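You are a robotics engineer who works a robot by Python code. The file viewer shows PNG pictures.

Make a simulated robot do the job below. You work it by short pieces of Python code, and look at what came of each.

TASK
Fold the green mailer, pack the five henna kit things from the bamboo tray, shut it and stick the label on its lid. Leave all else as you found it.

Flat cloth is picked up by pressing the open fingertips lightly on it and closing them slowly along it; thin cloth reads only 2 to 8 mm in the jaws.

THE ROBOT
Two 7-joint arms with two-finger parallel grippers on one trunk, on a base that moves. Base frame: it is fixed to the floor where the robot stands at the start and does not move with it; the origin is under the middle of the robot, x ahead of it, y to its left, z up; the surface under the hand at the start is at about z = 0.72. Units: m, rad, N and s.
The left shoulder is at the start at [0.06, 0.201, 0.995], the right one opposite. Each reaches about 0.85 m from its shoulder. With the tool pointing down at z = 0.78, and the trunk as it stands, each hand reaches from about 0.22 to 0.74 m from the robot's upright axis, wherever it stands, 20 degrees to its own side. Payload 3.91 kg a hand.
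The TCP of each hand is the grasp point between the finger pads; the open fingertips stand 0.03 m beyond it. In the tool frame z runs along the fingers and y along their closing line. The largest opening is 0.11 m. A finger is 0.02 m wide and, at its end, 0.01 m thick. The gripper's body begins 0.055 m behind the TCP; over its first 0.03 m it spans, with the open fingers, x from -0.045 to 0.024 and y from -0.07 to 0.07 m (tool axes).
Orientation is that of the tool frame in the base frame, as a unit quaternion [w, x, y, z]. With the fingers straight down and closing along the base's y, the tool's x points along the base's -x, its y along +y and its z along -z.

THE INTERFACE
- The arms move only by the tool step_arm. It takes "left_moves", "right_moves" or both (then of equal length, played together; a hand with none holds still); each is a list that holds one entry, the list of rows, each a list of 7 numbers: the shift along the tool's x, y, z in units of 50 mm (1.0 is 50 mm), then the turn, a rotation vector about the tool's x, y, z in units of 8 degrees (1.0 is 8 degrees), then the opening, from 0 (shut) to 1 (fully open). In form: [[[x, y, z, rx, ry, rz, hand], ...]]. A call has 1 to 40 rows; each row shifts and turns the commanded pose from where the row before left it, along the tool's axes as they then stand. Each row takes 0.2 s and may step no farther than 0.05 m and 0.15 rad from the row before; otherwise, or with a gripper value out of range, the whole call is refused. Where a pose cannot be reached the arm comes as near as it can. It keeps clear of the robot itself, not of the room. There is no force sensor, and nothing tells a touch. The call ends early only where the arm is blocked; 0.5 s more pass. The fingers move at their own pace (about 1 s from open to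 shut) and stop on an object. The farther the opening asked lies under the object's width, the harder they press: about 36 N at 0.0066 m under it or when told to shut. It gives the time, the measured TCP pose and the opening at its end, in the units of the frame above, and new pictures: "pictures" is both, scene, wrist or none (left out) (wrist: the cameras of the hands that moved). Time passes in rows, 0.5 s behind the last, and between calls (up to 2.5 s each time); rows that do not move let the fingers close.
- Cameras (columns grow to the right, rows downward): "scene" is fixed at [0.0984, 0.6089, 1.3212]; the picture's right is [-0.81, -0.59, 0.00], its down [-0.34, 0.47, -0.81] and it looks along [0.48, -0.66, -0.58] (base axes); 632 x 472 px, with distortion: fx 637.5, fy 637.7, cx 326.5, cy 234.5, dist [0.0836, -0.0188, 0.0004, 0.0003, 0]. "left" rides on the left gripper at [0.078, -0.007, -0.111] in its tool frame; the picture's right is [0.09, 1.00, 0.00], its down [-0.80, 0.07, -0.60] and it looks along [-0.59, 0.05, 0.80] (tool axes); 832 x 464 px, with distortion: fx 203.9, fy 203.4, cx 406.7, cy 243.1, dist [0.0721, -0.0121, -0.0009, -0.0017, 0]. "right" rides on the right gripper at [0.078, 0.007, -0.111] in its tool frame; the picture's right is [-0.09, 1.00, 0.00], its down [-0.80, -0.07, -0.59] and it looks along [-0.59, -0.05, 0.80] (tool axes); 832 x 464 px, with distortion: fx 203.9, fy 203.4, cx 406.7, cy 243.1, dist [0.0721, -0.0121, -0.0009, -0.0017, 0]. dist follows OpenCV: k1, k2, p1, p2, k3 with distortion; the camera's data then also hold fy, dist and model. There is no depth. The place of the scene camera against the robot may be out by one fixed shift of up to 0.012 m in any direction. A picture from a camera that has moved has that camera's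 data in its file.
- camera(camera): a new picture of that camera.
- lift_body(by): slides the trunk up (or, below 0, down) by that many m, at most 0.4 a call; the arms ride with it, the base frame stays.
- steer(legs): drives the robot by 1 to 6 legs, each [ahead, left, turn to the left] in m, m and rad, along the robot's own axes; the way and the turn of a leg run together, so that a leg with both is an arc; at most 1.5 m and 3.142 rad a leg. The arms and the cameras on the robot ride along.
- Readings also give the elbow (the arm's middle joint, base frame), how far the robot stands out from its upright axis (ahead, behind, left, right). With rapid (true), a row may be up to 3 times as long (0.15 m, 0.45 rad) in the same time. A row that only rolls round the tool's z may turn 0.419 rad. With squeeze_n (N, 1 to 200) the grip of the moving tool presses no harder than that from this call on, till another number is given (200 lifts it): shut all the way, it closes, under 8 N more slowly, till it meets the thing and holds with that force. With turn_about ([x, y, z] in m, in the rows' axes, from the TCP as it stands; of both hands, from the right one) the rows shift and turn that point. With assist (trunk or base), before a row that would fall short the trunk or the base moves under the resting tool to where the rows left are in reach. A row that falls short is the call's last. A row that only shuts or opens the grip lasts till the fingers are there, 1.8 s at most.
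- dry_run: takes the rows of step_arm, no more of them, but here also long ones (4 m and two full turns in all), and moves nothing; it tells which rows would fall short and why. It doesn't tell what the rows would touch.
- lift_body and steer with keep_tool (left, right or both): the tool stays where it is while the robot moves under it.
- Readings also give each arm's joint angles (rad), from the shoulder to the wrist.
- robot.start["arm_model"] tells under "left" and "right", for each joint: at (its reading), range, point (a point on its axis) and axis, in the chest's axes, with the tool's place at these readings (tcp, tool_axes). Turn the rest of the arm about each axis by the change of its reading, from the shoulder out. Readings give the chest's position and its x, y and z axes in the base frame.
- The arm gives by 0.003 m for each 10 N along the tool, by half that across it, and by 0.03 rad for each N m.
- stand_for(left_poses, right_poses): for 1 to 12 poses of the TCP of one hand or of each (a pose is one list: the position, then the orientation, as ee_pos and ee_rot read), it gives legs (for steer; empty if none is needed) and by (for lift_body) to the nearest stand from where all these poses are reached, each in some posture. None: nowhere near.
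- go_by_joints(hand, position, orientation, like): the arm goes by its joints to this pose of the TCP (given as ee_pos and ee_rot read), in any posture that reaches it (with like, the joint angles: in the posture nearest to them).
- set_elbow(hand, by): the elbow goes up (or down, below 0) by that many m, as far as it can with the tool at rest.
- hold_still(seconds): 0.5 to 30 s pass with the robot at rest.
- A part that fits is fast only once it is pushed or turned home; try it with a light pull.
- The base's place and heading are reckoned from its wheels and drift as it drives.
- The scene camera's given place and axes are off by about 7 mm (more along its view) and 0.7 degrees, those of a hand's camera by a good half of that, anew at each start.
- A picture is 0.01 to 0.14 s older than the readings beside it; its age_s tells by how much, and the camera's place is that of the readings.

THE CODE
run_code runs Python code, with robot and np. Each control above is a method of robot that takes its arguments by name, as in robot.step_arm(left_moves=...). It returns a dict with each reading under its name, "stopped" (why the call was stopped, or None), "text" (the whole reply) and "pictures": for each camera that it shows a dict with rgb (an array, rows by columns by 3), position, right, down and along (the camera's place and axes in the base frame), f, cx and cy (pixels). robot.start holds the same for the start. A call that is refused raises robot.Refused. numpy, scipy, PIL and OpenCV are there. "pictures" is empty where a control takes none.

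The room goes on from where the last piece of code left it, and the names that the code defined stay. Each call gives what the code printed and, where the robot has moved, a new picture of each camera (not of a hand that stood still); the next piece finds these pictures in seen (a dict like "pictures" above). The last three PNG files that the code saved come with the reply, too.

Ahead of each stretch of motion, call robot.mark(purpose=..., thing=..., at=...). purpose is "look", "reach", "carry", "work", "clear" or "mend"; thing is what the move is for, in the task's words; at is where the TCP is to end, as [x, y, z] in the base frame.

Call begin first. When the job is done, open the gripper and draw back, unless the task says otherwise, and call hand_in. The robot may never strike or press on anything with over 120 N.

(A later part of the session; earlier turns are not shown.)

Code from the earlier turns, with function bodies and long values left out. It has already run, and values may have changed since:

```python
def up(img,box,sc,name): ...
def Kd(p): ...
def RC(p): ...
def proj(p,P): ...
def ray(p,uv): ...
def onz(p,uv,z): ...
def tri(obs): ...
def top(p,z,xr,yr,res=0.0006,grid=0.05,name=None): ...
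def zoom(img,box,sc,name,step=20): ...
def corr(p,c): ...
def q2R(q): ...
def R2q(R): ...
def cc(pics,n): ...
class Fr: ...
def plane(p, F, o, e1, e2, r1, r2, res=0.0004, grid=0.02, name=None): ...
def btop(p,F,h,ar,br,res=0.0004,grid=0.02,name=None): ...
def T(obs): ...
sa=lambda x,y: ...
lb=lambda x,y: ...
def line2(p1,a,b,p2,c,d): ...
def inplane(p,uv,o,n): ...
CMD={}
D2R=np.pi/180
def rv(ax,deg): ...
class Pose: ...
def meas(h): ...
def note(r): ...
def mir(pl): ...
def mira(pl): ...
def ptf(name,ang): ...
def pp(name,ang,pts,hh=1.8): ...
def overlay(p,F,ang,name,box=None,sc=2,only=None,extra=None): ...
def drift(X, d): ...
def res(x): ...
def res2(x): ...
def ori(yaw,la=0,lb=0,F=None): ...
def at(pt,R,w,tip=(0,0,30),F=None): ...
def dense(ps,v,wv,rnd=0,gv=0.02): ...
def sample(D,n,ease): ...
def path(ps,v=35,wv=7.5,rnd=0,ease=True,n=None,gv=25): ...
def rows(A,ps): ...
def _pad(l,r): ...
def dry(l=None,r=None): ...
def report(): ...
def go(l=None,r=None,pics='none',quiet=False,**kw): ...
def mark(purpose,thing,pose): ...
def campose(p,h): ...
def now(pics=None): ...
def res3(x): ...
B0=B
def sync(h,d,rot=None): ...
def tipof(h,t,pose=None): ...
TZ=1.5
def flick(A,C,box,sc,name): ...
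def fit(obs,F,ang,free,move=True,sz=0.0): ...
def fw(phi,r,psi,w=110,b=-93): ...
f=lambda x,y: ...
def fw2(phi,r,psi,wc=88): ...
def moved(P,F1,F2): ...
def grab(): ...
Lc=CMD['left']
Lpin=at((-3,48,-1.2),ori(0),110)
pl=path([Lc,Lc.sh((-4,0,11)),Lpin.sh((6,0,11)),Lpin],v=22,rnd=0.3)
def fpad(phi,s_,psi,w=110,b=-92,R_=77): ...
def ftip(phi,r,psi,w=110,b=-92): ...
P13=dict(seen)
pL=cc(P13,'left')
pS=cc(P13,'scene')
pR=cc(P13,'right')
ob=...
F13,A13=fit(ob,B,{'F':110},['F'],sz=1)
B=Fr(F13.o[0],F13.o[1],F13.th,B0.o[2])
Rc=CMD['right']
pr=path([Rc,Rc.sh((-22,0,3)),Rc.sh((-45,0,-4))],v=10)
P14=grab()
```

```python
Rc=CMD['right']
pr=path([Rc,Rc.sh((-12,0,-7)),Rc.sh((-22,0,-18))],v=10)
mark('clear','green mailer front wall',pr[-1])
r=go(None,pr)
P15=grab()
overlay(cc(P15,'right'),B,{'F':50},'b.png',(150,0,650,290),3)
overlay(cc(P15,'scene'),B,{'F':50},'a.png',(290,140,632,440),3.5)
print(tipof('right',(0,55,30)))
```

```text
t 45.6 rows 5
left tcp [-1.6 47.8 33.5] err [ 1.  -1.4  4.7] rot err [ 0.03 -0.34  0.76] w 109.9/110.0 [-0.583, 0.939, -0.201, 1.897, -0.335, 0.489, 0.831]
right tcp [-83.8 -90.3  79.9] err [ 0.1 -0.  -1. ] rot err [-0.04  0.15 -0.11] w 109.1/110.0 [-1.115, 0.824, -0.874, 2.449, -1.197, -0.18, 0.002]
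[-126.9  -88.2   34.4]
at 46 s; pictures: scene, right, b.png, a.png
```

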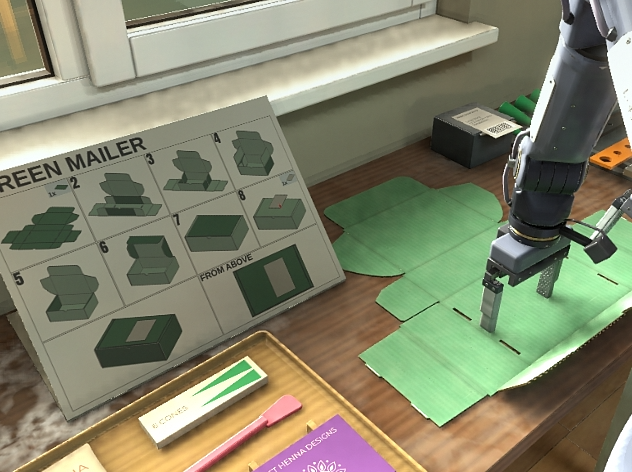

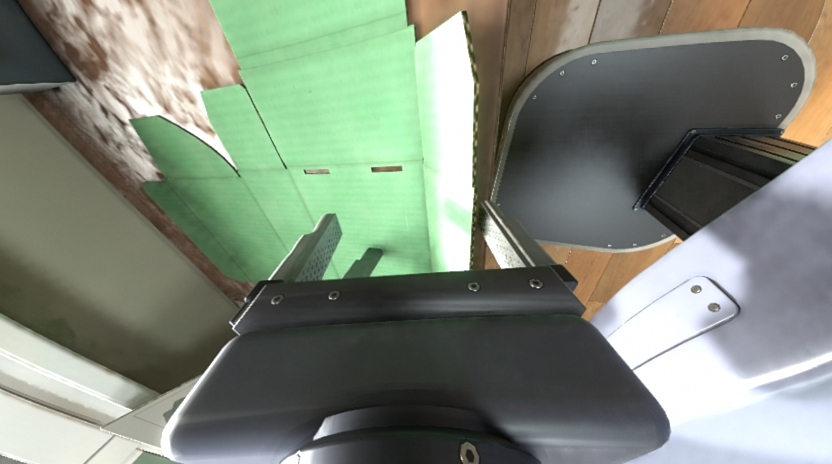

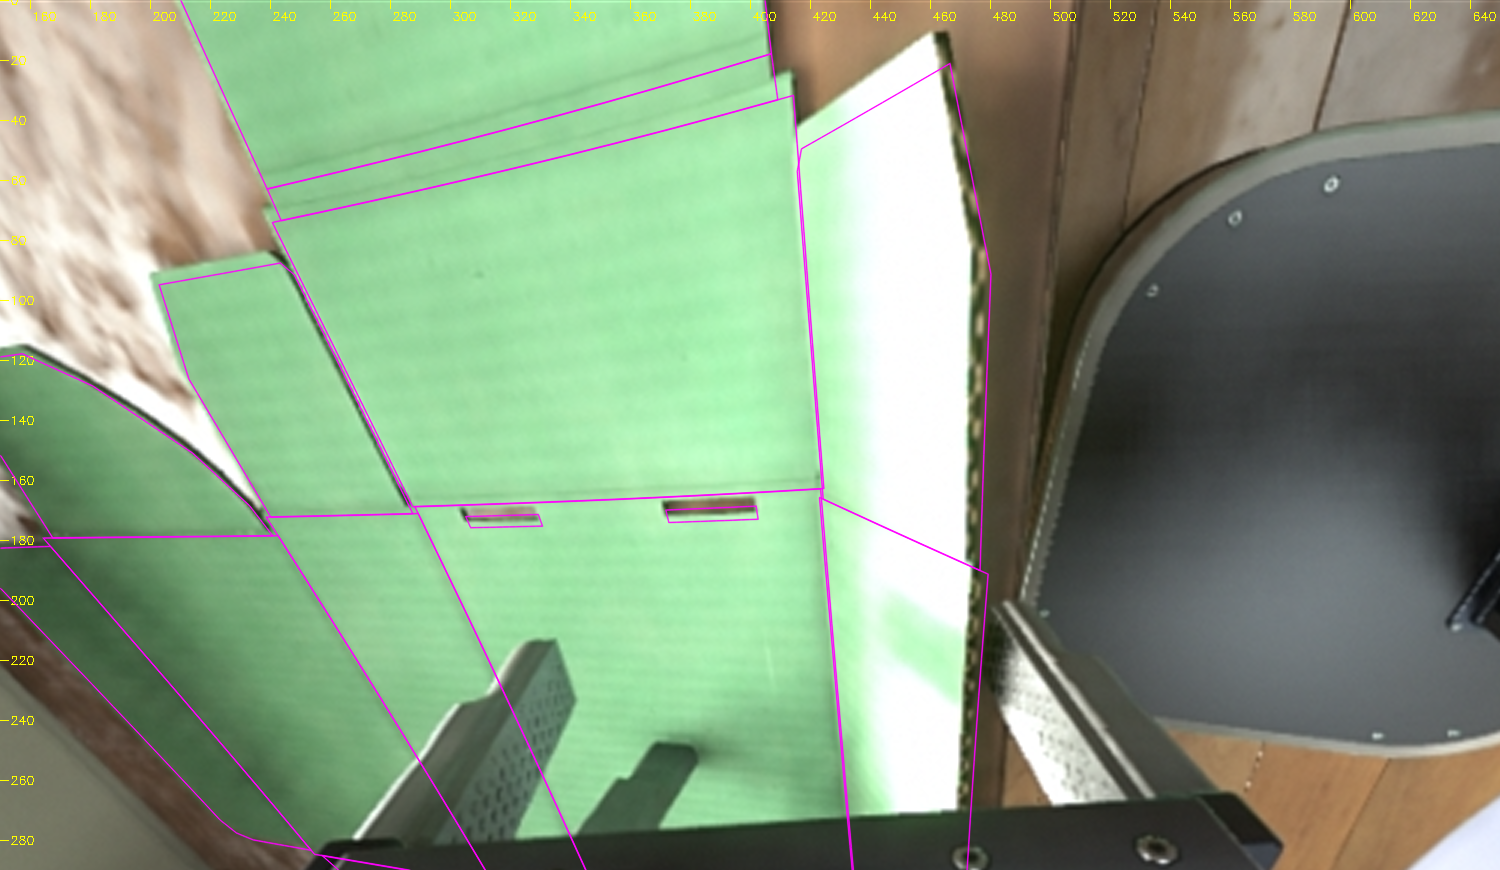

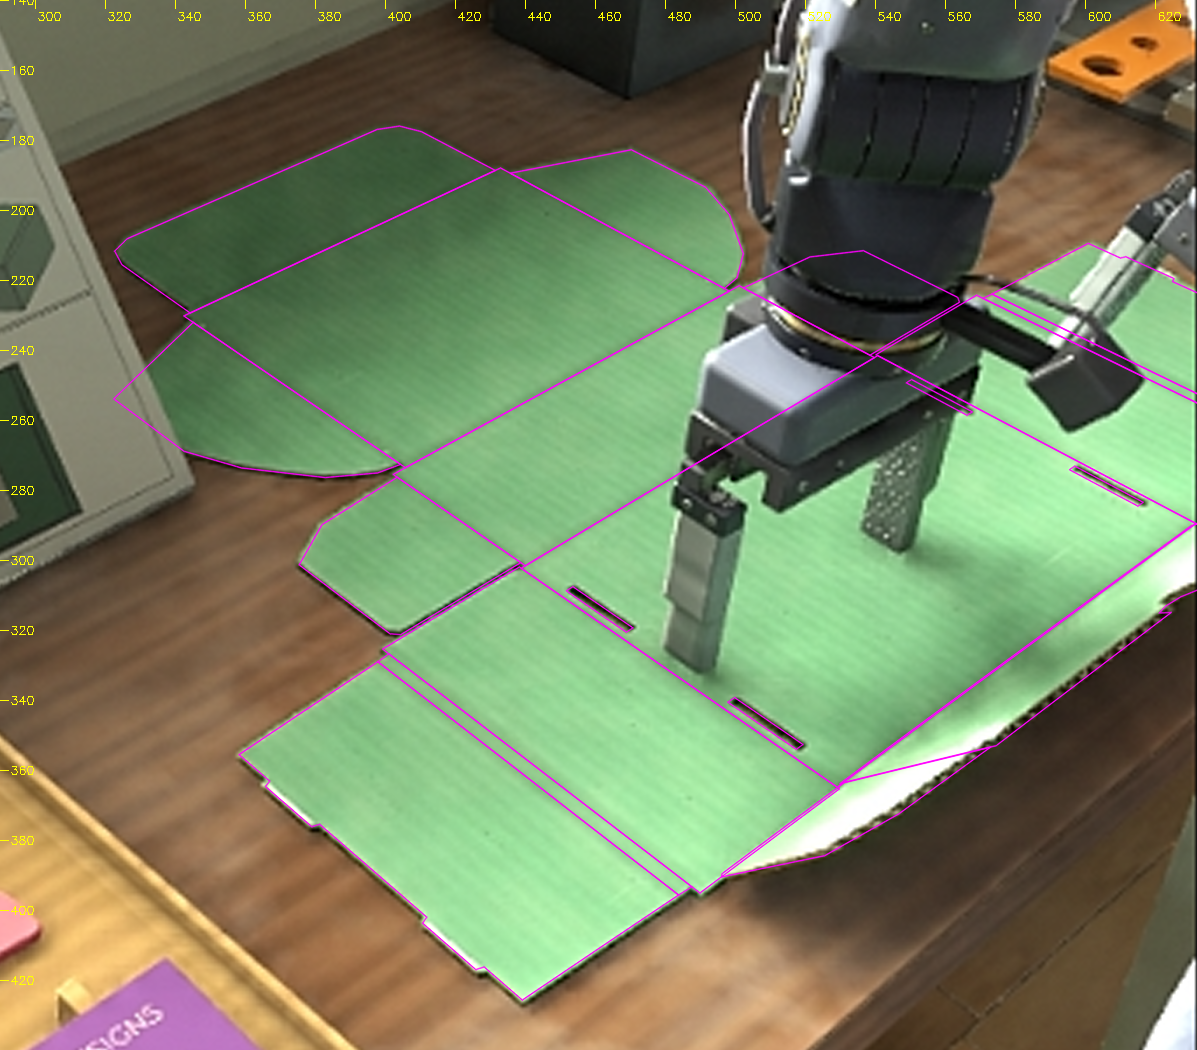

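```python
Lc=CMD['left']; Lpin=at((30,50,-3.5),ori(0),110)
pl=path([Lc,Lc.sh((2,0,10)),Lpin.sh((-3,0,12)),Lpin],v=14,rnd=0.3)
pr=path([CMD['right'],fpad(49,24,20,b=-82,R_=79)],n=len(pl))
pr+=[fpad(56,23,20,b=-82),fpad(64,21,20,b=-82)]+[ftip(p,r_,ps,b=-82) for p,r_,ps in [(74,59,20),(85,61,19),(97,62,18),(109,62,17),(121,61,16),(133,60,14),(144,59,12),(153,58,10),(160,57,9),(164,57,8)]]
dry(pl,pr)
mark('work','green mailer front wall',pr[-1])
r=go(pl,pr)
```

```text
dry(17 rows): every row is in reach
t 49.5 rows 17
left tcp [28.1 49.1 34.3] err [-1.9 -0.9  7.8] rot err [-0.03  0.23  0.73] w 109.6/110.0 [-0.524, 0.965, -0.19, 1.791, -0.312, 0.559, 0.801]
right tcp [ 25.3 -81.7  66.4] err [-1.5  0.3  9.8] rot err [ 0.32  2.81 -0.08] w 109.0/110.0 [-0.216, 0.773, 0.045, 1.916, -0.745, 0.576, -0.785]
at 50 s; pictures: scene, right, left
```

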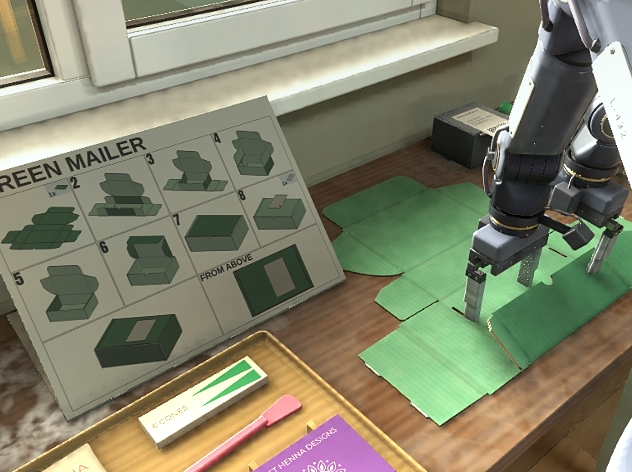

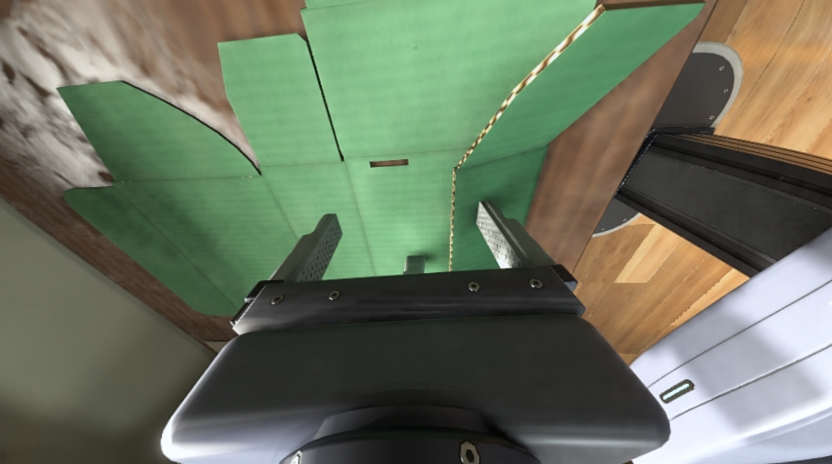

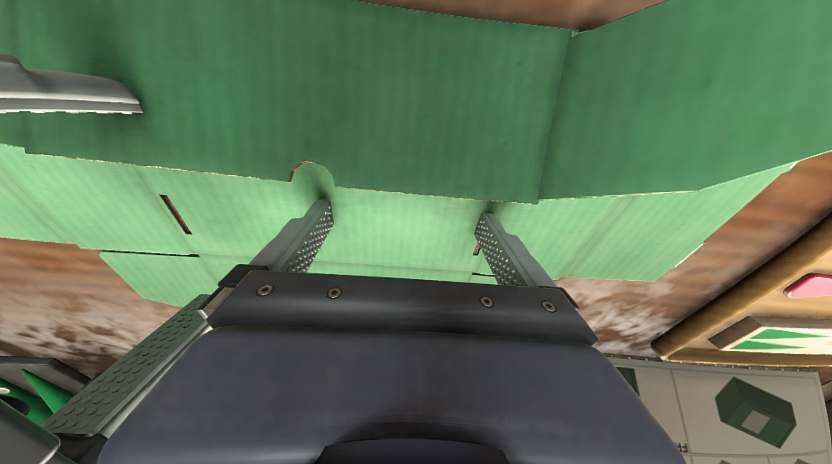

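```python
P16=dict(seen); now()
pL=cc(P16,'left'); pS=cc(P16,'scene'); pR=cc(P16,'right')
ob=[(pL,k,v) for k,v in dict(cRB=(199,256),sRBf=(163,195),sRBb=(189,233),iLb=(655,281),nL=(335,186),nR=(290,182),fwL=(537,204),eLF1=(700,190)).items()]+[(pS,k,v) for k,v in dict(iLf=(443,426),iLb=(359,356),cLB=(440,302)).items()]+[(pR,k,v) for k,v in dict(cRB=(342,160),sRBb=(370,164.5),sRBf=(408,162),lR=(261,174),fwR=(454,168),eRF2=(600,5)).items()]
F16,A16=fit(ob,B,{'F':148,'eFL':-20,'eFR':-20},['F','eFL','eFR'],sz=1); print(F16)
overlay(pS,F16,A16,'a.png',(400,200,632,440),5)
overlay(pR,F16,A16,'b.png',(250,0,750,290),3)
zoom(pS['rgb'],(440,280,600,420),8,'c.png')
```

```text
left settled tcp [29.3 48.9 31.3] err [-0.7 -1.1  4.8] [-0.08  0.27  0.62]
right settled tcp [ 26.1 -81.5  65.5] err [-0.7  0.5  9. ] [ 0.24  2.29 -0.16]
shift [ 2.79 -1.78  0.59 -0.76] {'F': 151.2, 'eFL': -45.5, 'eFR': -40.5} res [0.6 0.5 1.1 1.5 2.  3.  1.9 0.4 3.  1.1 2.5 3.5 2.  1.2 3.2 0.9 0. ]
Fr(0.2886,-0.1440,-13.47deg,0.7184)
at 50 s; pictures: a.png, b.png, c.png
```

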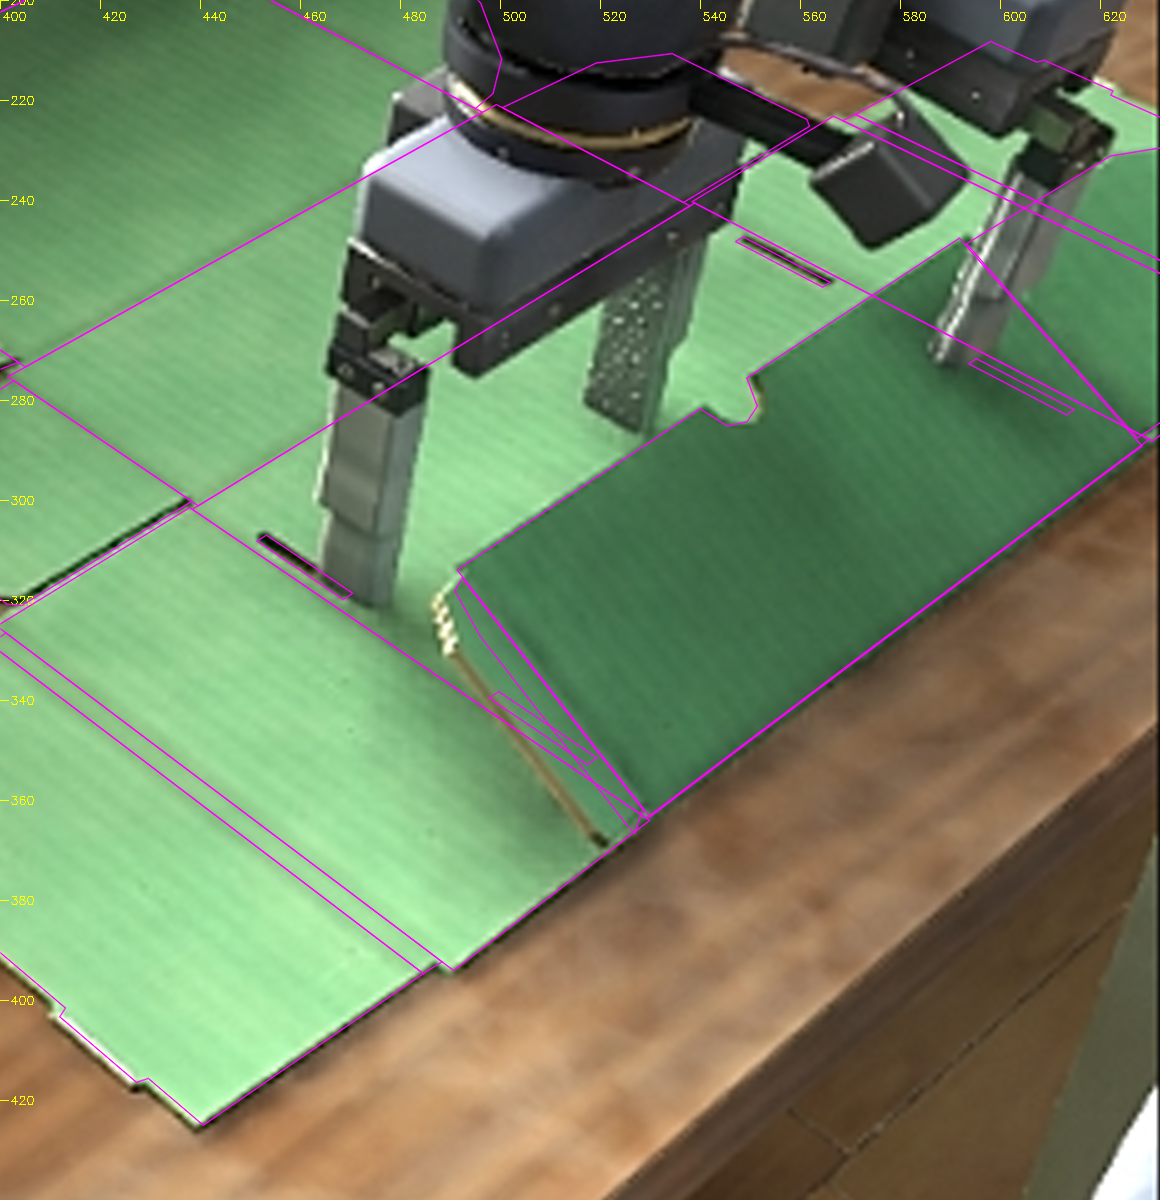

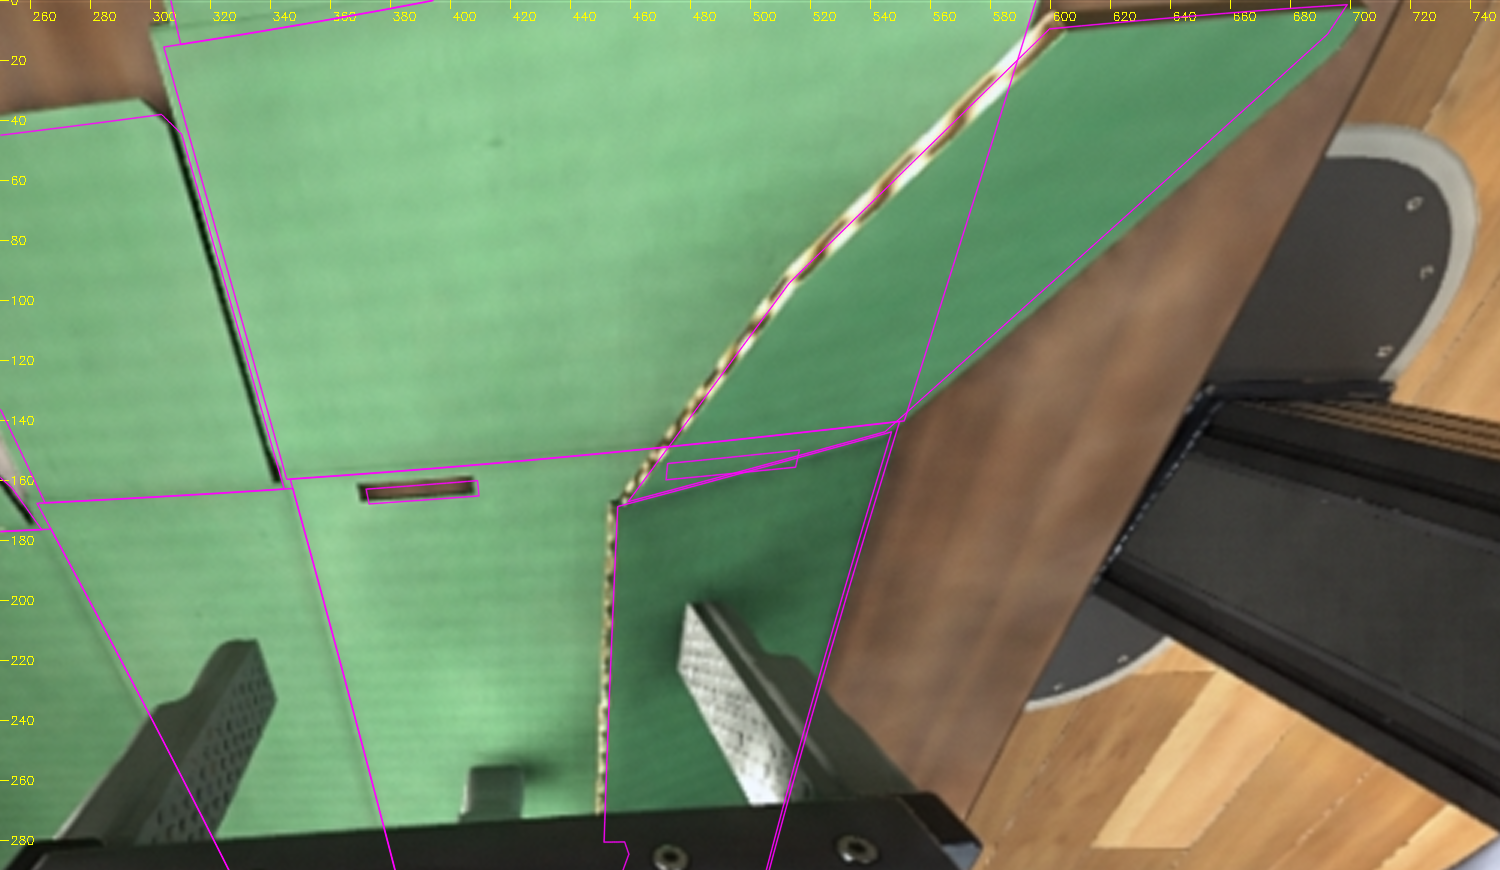

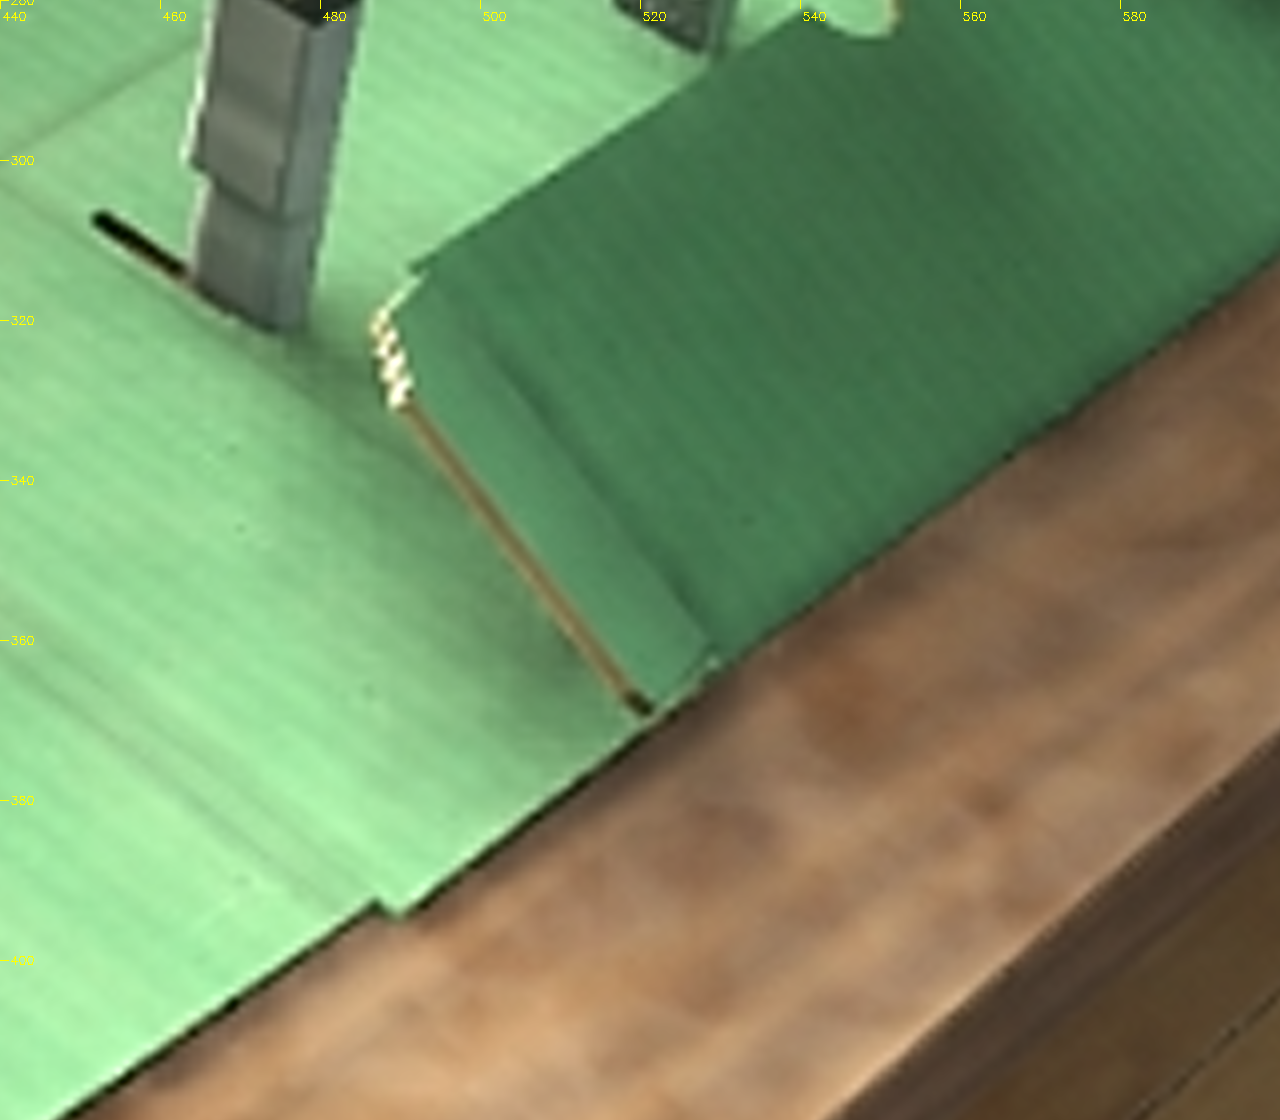

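```python
B=Fr(F16.o[0],F16.o[1],F16.th,B0.o[2])
pr=[ftip(p,r_,ps,b=-82) for p,r_,ps in [(156,57,9),(146,58,10),(135,59,11),(123,60,12),(110,61,13),(97,62,14),(85,63,15),(75,63,15),(68,63,15)]]
mark('clear','green mailer front wall',pr[-1])
r=go(None,pr)
P17=grab()
overlay(cc(P17,'right'),B,{'F':80},'b.png',(150,0,650,290),3)
overlay(cc(P17,'scene'),B,{'F':80},'a.png',(290,140,632,440),3.5)
overlay(cc(P17,'left'),B,{'F':80},'c.png',(0,0,832,320),2)
print(tipof('right',(0,55,30)))
```

```text
t 52.8 rows 9
left tcp [26.  50.6 34.3] err [-1.7 -0.9  7.8] rot err [-0.04  0.34  0.61] w 109.6/110.0 [-0.524, 0.963, -0.19, 1.791, -0.312, 0.56, 0.799]
right tcp [-57.4 -82.1 102.2] err [-0.2 -0.1 -1.6] rot err [-0.01  0.11 -0.21] w 109.1/110.0 [-0.548, 0.539, -0.222, 2.309, -1.044, 0.319, -0.363]
[-102.8  -81.9   59. ]
at 53 s; pictures: scene, right, b.png, a.png, c.png
```

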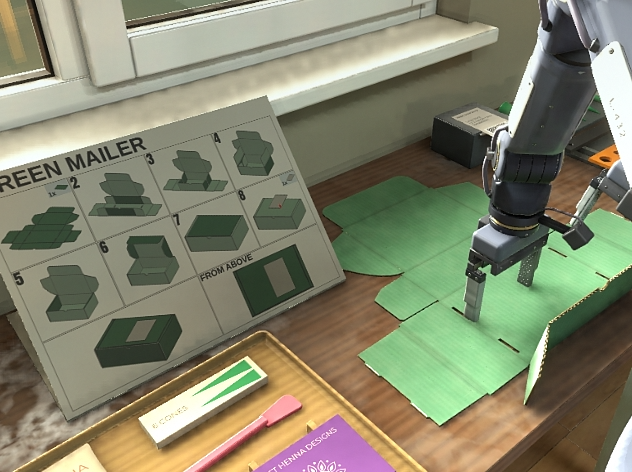

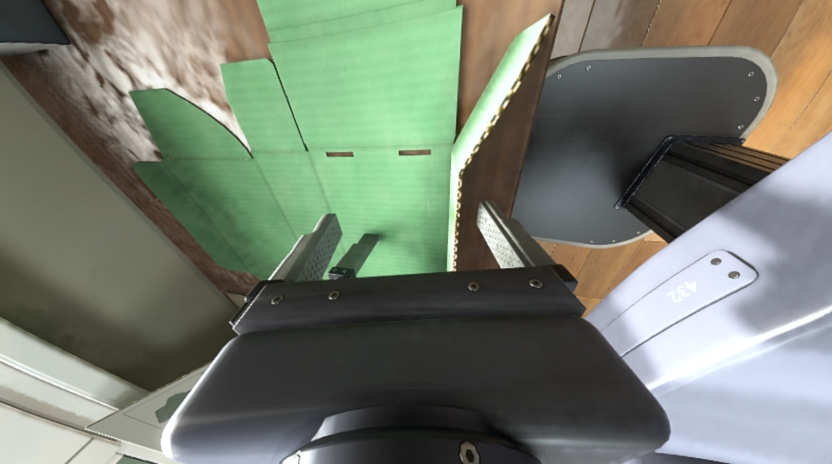

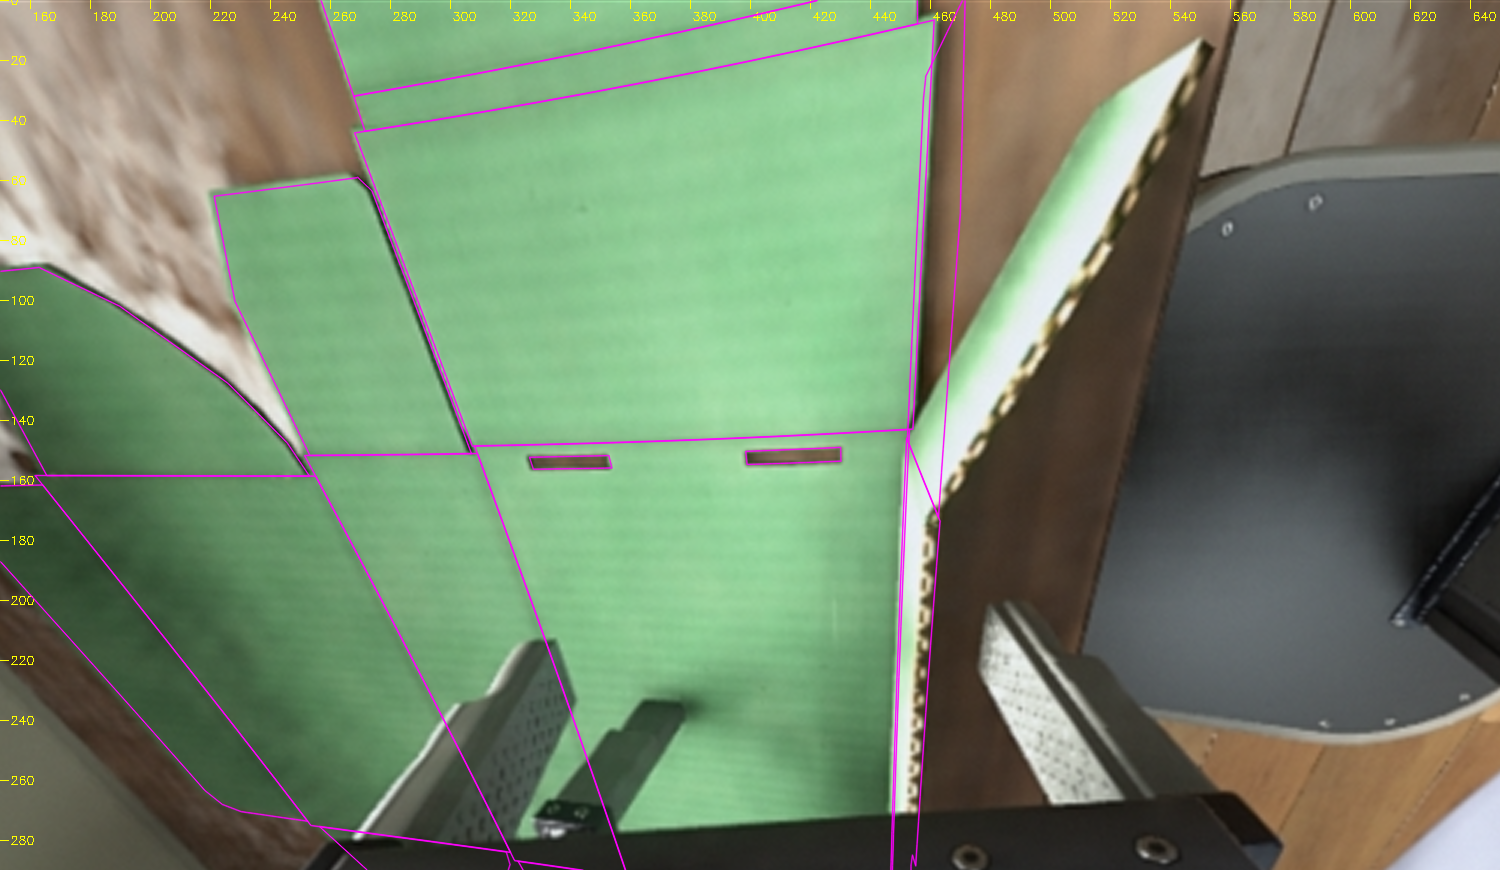

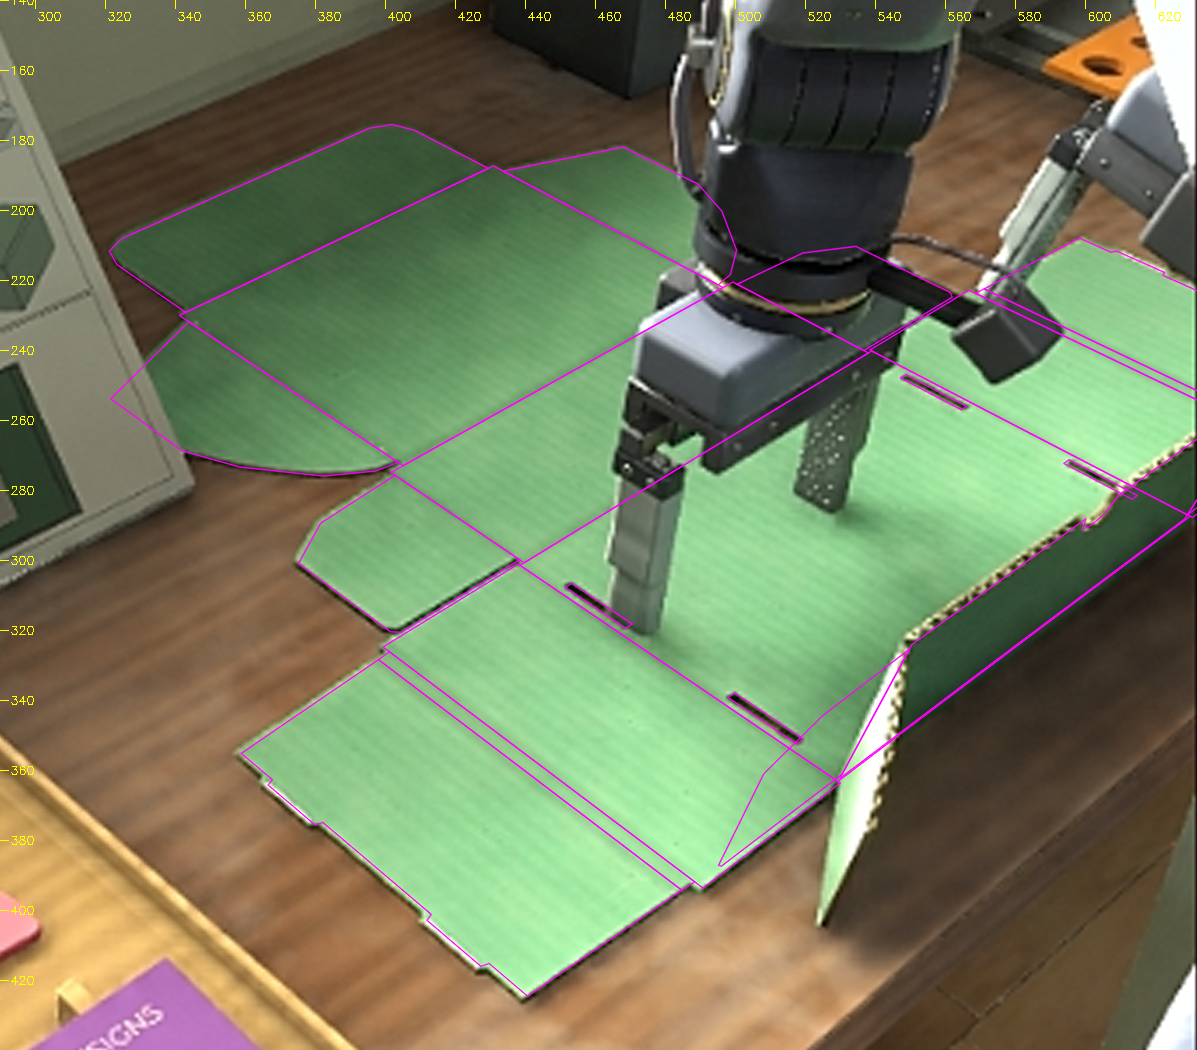

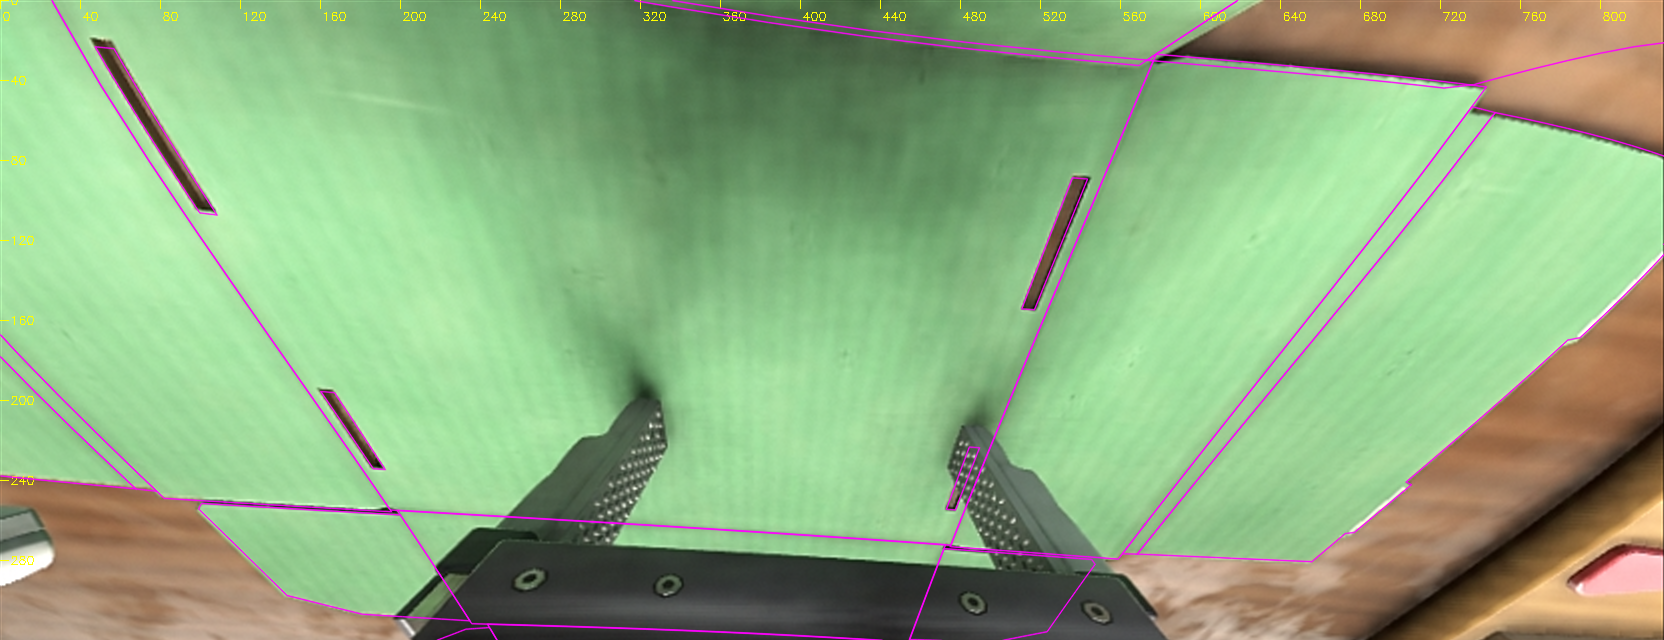

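```python
def post(eps,rho,sa,sb,R,w,fing,h,th=10):
    """finger fing (+1/-1, 0 = shut pair) touches the outer face of the ear at corner (sa,sb) standing at eps deg"""
    e=eps*D2R; u=np.array([-sa*np.sin(e),sb*np.cos(e),0]); n=np.array([sa*np.cos(e),sb*np.sin(e),0])
    Rl=B.R.T@R
    ys=[-th,th] if fing==0 else [fing*w/2,fing*(w/2+th)]
    cs=np.array([Rl@np.array([x,y,30]) for x in(-10,10) for y in ys]); c0=cs.mean(0)
    d=((cs-c0)@n).min()
    c=np.array([sa*78,sb*118,0])+u*rho+n*(1-d); c[2]=h
    return Pose(B.w((c-c0)/1000),R,w/1000)
RV=ori(90,-3)
Rc=CMD['right']
st=post(-42,52,-1,-1,RV,110,1,45)
pr=path([Rc,Rc.sh((-22,-30,-8)),st],v=22,rnd=0.4,ease=False)
pr+=[post(e,50,-1,-1,RV,110,1,45) for e in(-28,-12,5,22,39,56,72,86,98,106,110)]
pb=[post(e,50,-1,-1,RV,110,1,45) for e in(110,102,90,78,70)]
dry(None,pr+pb)
mark('work','green mailer front ear',pr[-1])
r=go(None,pr+pb)
```

```text
dry(20 rows): every row is in reach
t 57.3 rows 20
left tcp [26.1 50.6 34.3] err [-1.6 -0.9  7.8] rot err [-0.04  0.34  0.61] w 109.6/110.0 [-0.524, 0.963, -0.19, 1.792, -0.312, 0.56, 0.799]
right tcp [  22.6 -147.1   78. ] err [-0.6 -0.7 -0.1] rot err [-0.05 -0.02 -0.18] w 109.4/110.0 [-0.049, 0.691, 0.065, 1.902, -0.684, 0.644, -1.021]
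at 57 s; pictures: scene, right
```

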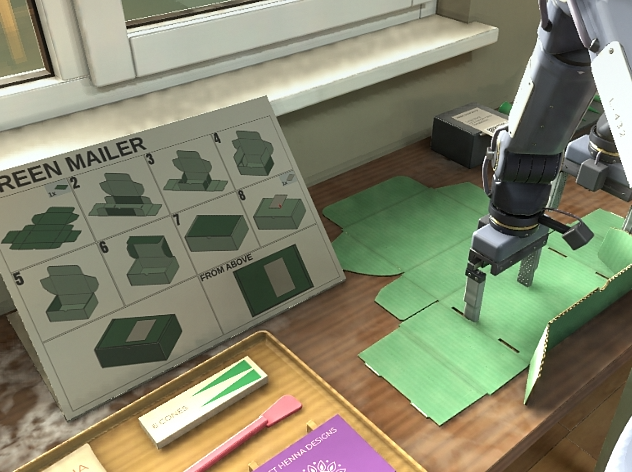

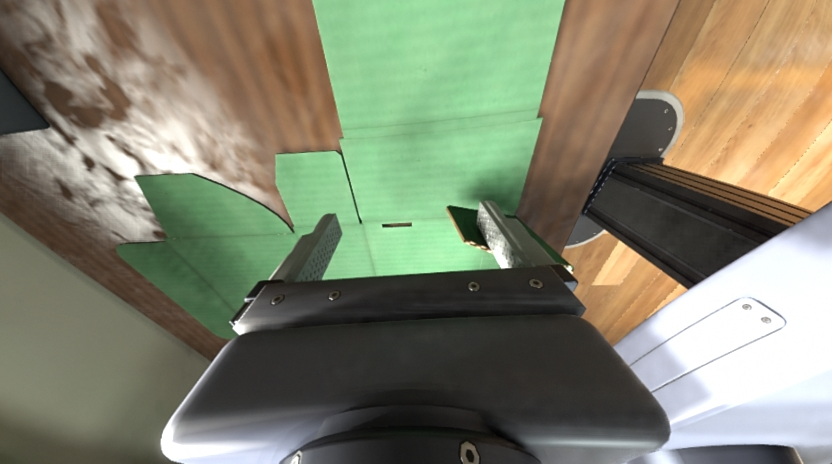

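```python
P18=grab()
A={'F':81,'eFL':-33,'eFR':72}
overlay(cc(P18,'right'),B,A,'b.png',(340,130,620,290),5)
overlay(cc(P18,'scene'),B,A,'a.png',(480,190,632,420),5)
overlay(cc(P18,'left'),B,A,'c.png',(0,0,500,320),3)
```

```text
at 57 s; pictures: b.png, a.png, c.png
```

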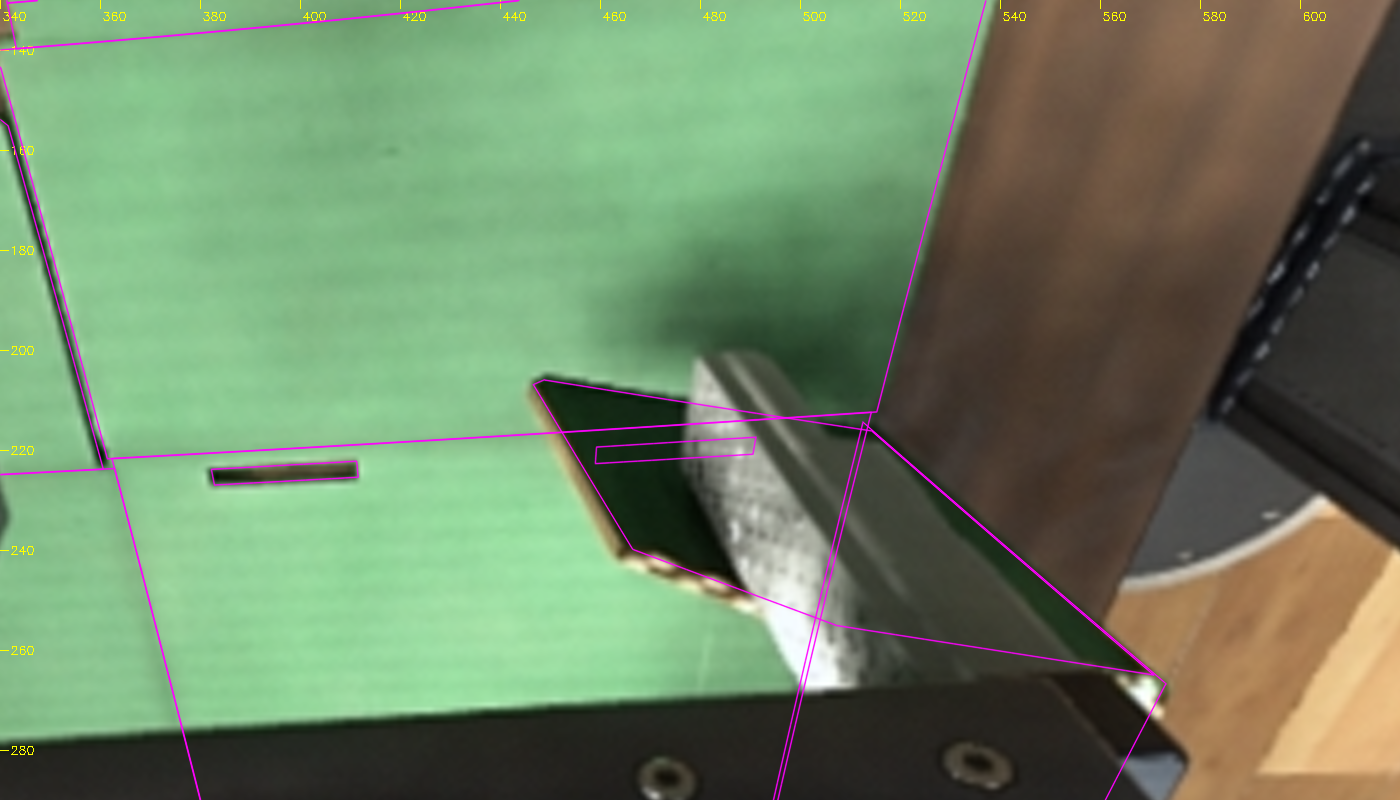

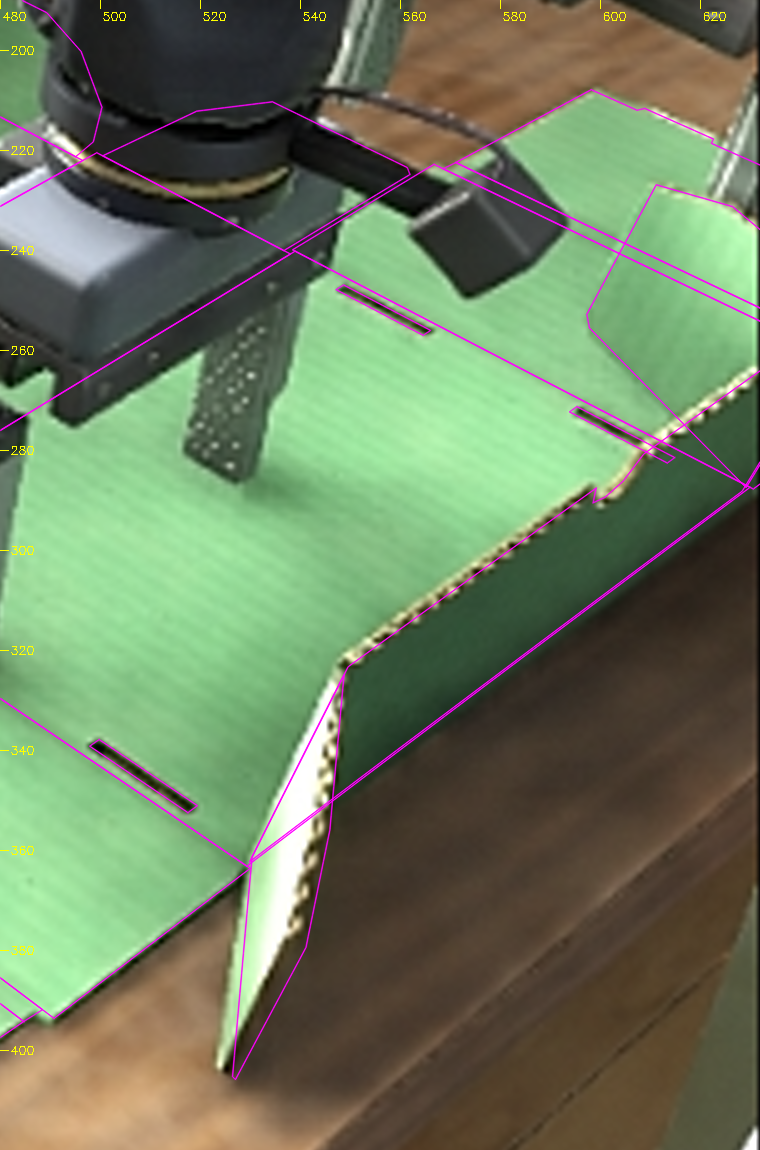

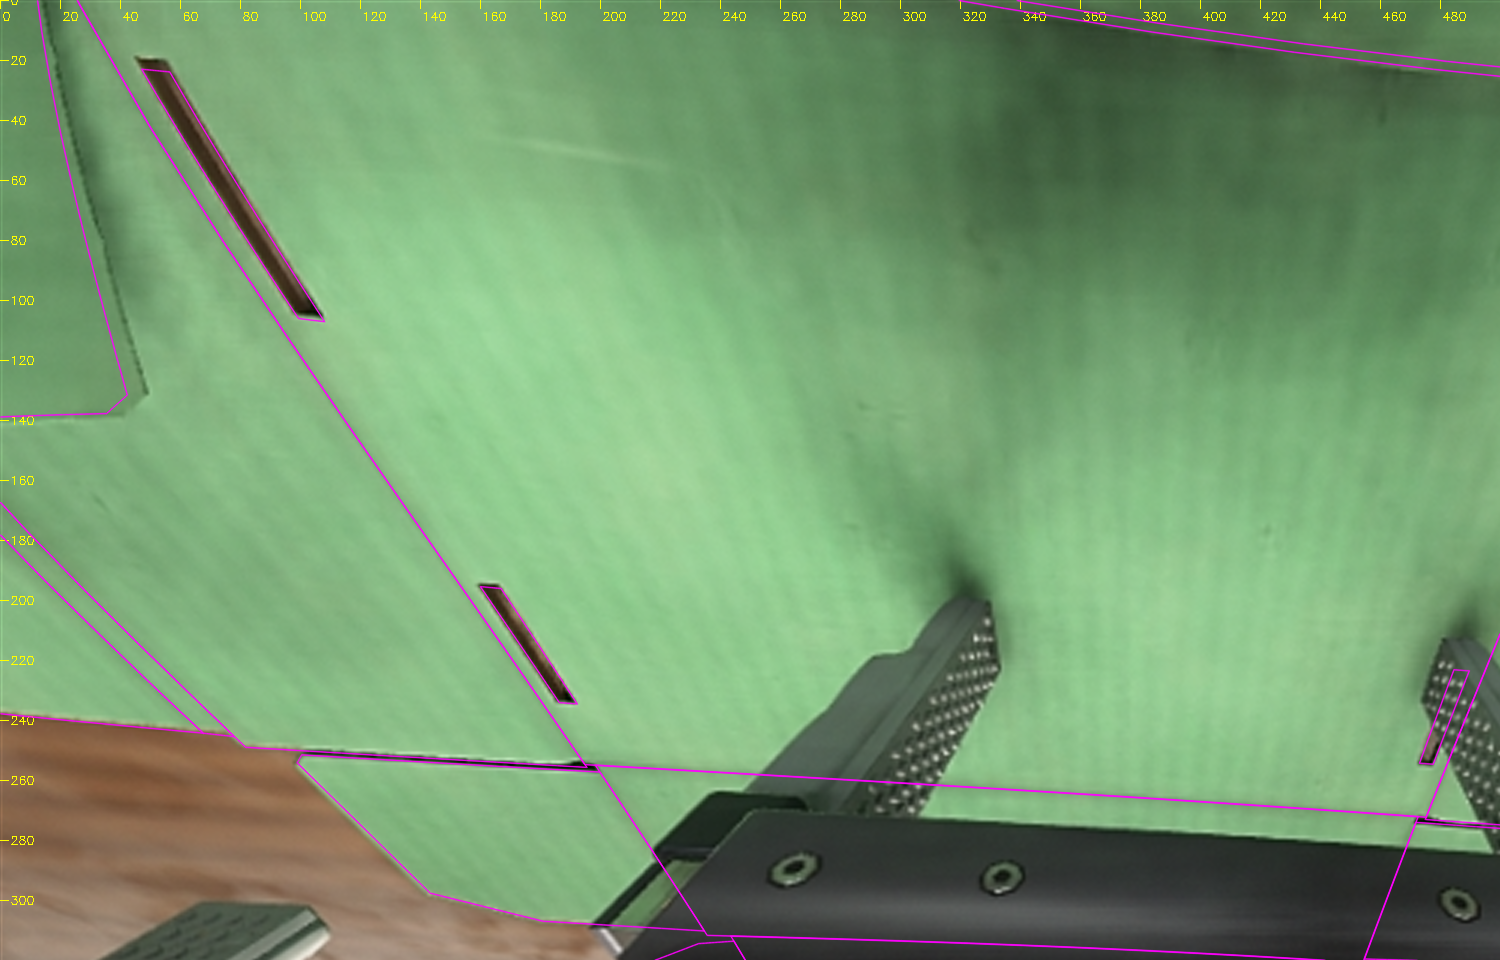

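```python
pr=[post(e,rho,-1,-1,RV,110,1,h) for e,rho,h in[(78,50,40),(90,49,32),(104,48,24),(118,46,18),(131,45,15),(142,44,14),(151,44,14),(157,44,14),(159,44,14)]]
dry(None,pr)
mark('work','green mailer front ear',pr[-1])
r=go(None,pr,pics='none')
P19=grab()
A={'F':78,'eFL':-33,'eFR':150}
overlay(cc(P19,'right'),B,A,'b.png',(340,100,640,290),5)
overlay(cc(P19,'scene'),B,A,'a.png',(480,190,632,420),5)
overlay(cc(P19,'left'),B,A,'c.png',(0,0,500,320),3)
```

```text
dry(9 rows): every row is in reach
t 59.4 rows 9
left tcp [26.1 50.6 34.3] err [-1.6 -0.9  7.8] rot err [-0.04  0.34  0.61] w 109.6/110.0 [-0.524, 0.963, -0.19, 1.792, -0.312, 0.56, 0.799]
right tcp [  3.7 -80.2  45.8] err [-1.1  0.  -1.3] rot err [ 0.05 -0.1  -0.27] w 109.1/110.0 [-0.241, 0.81, 0.002, 1.951, -0.74, 0.532, -0.778]
at 60 s; pictures: scene, right, b.png, a.png, c.png
```

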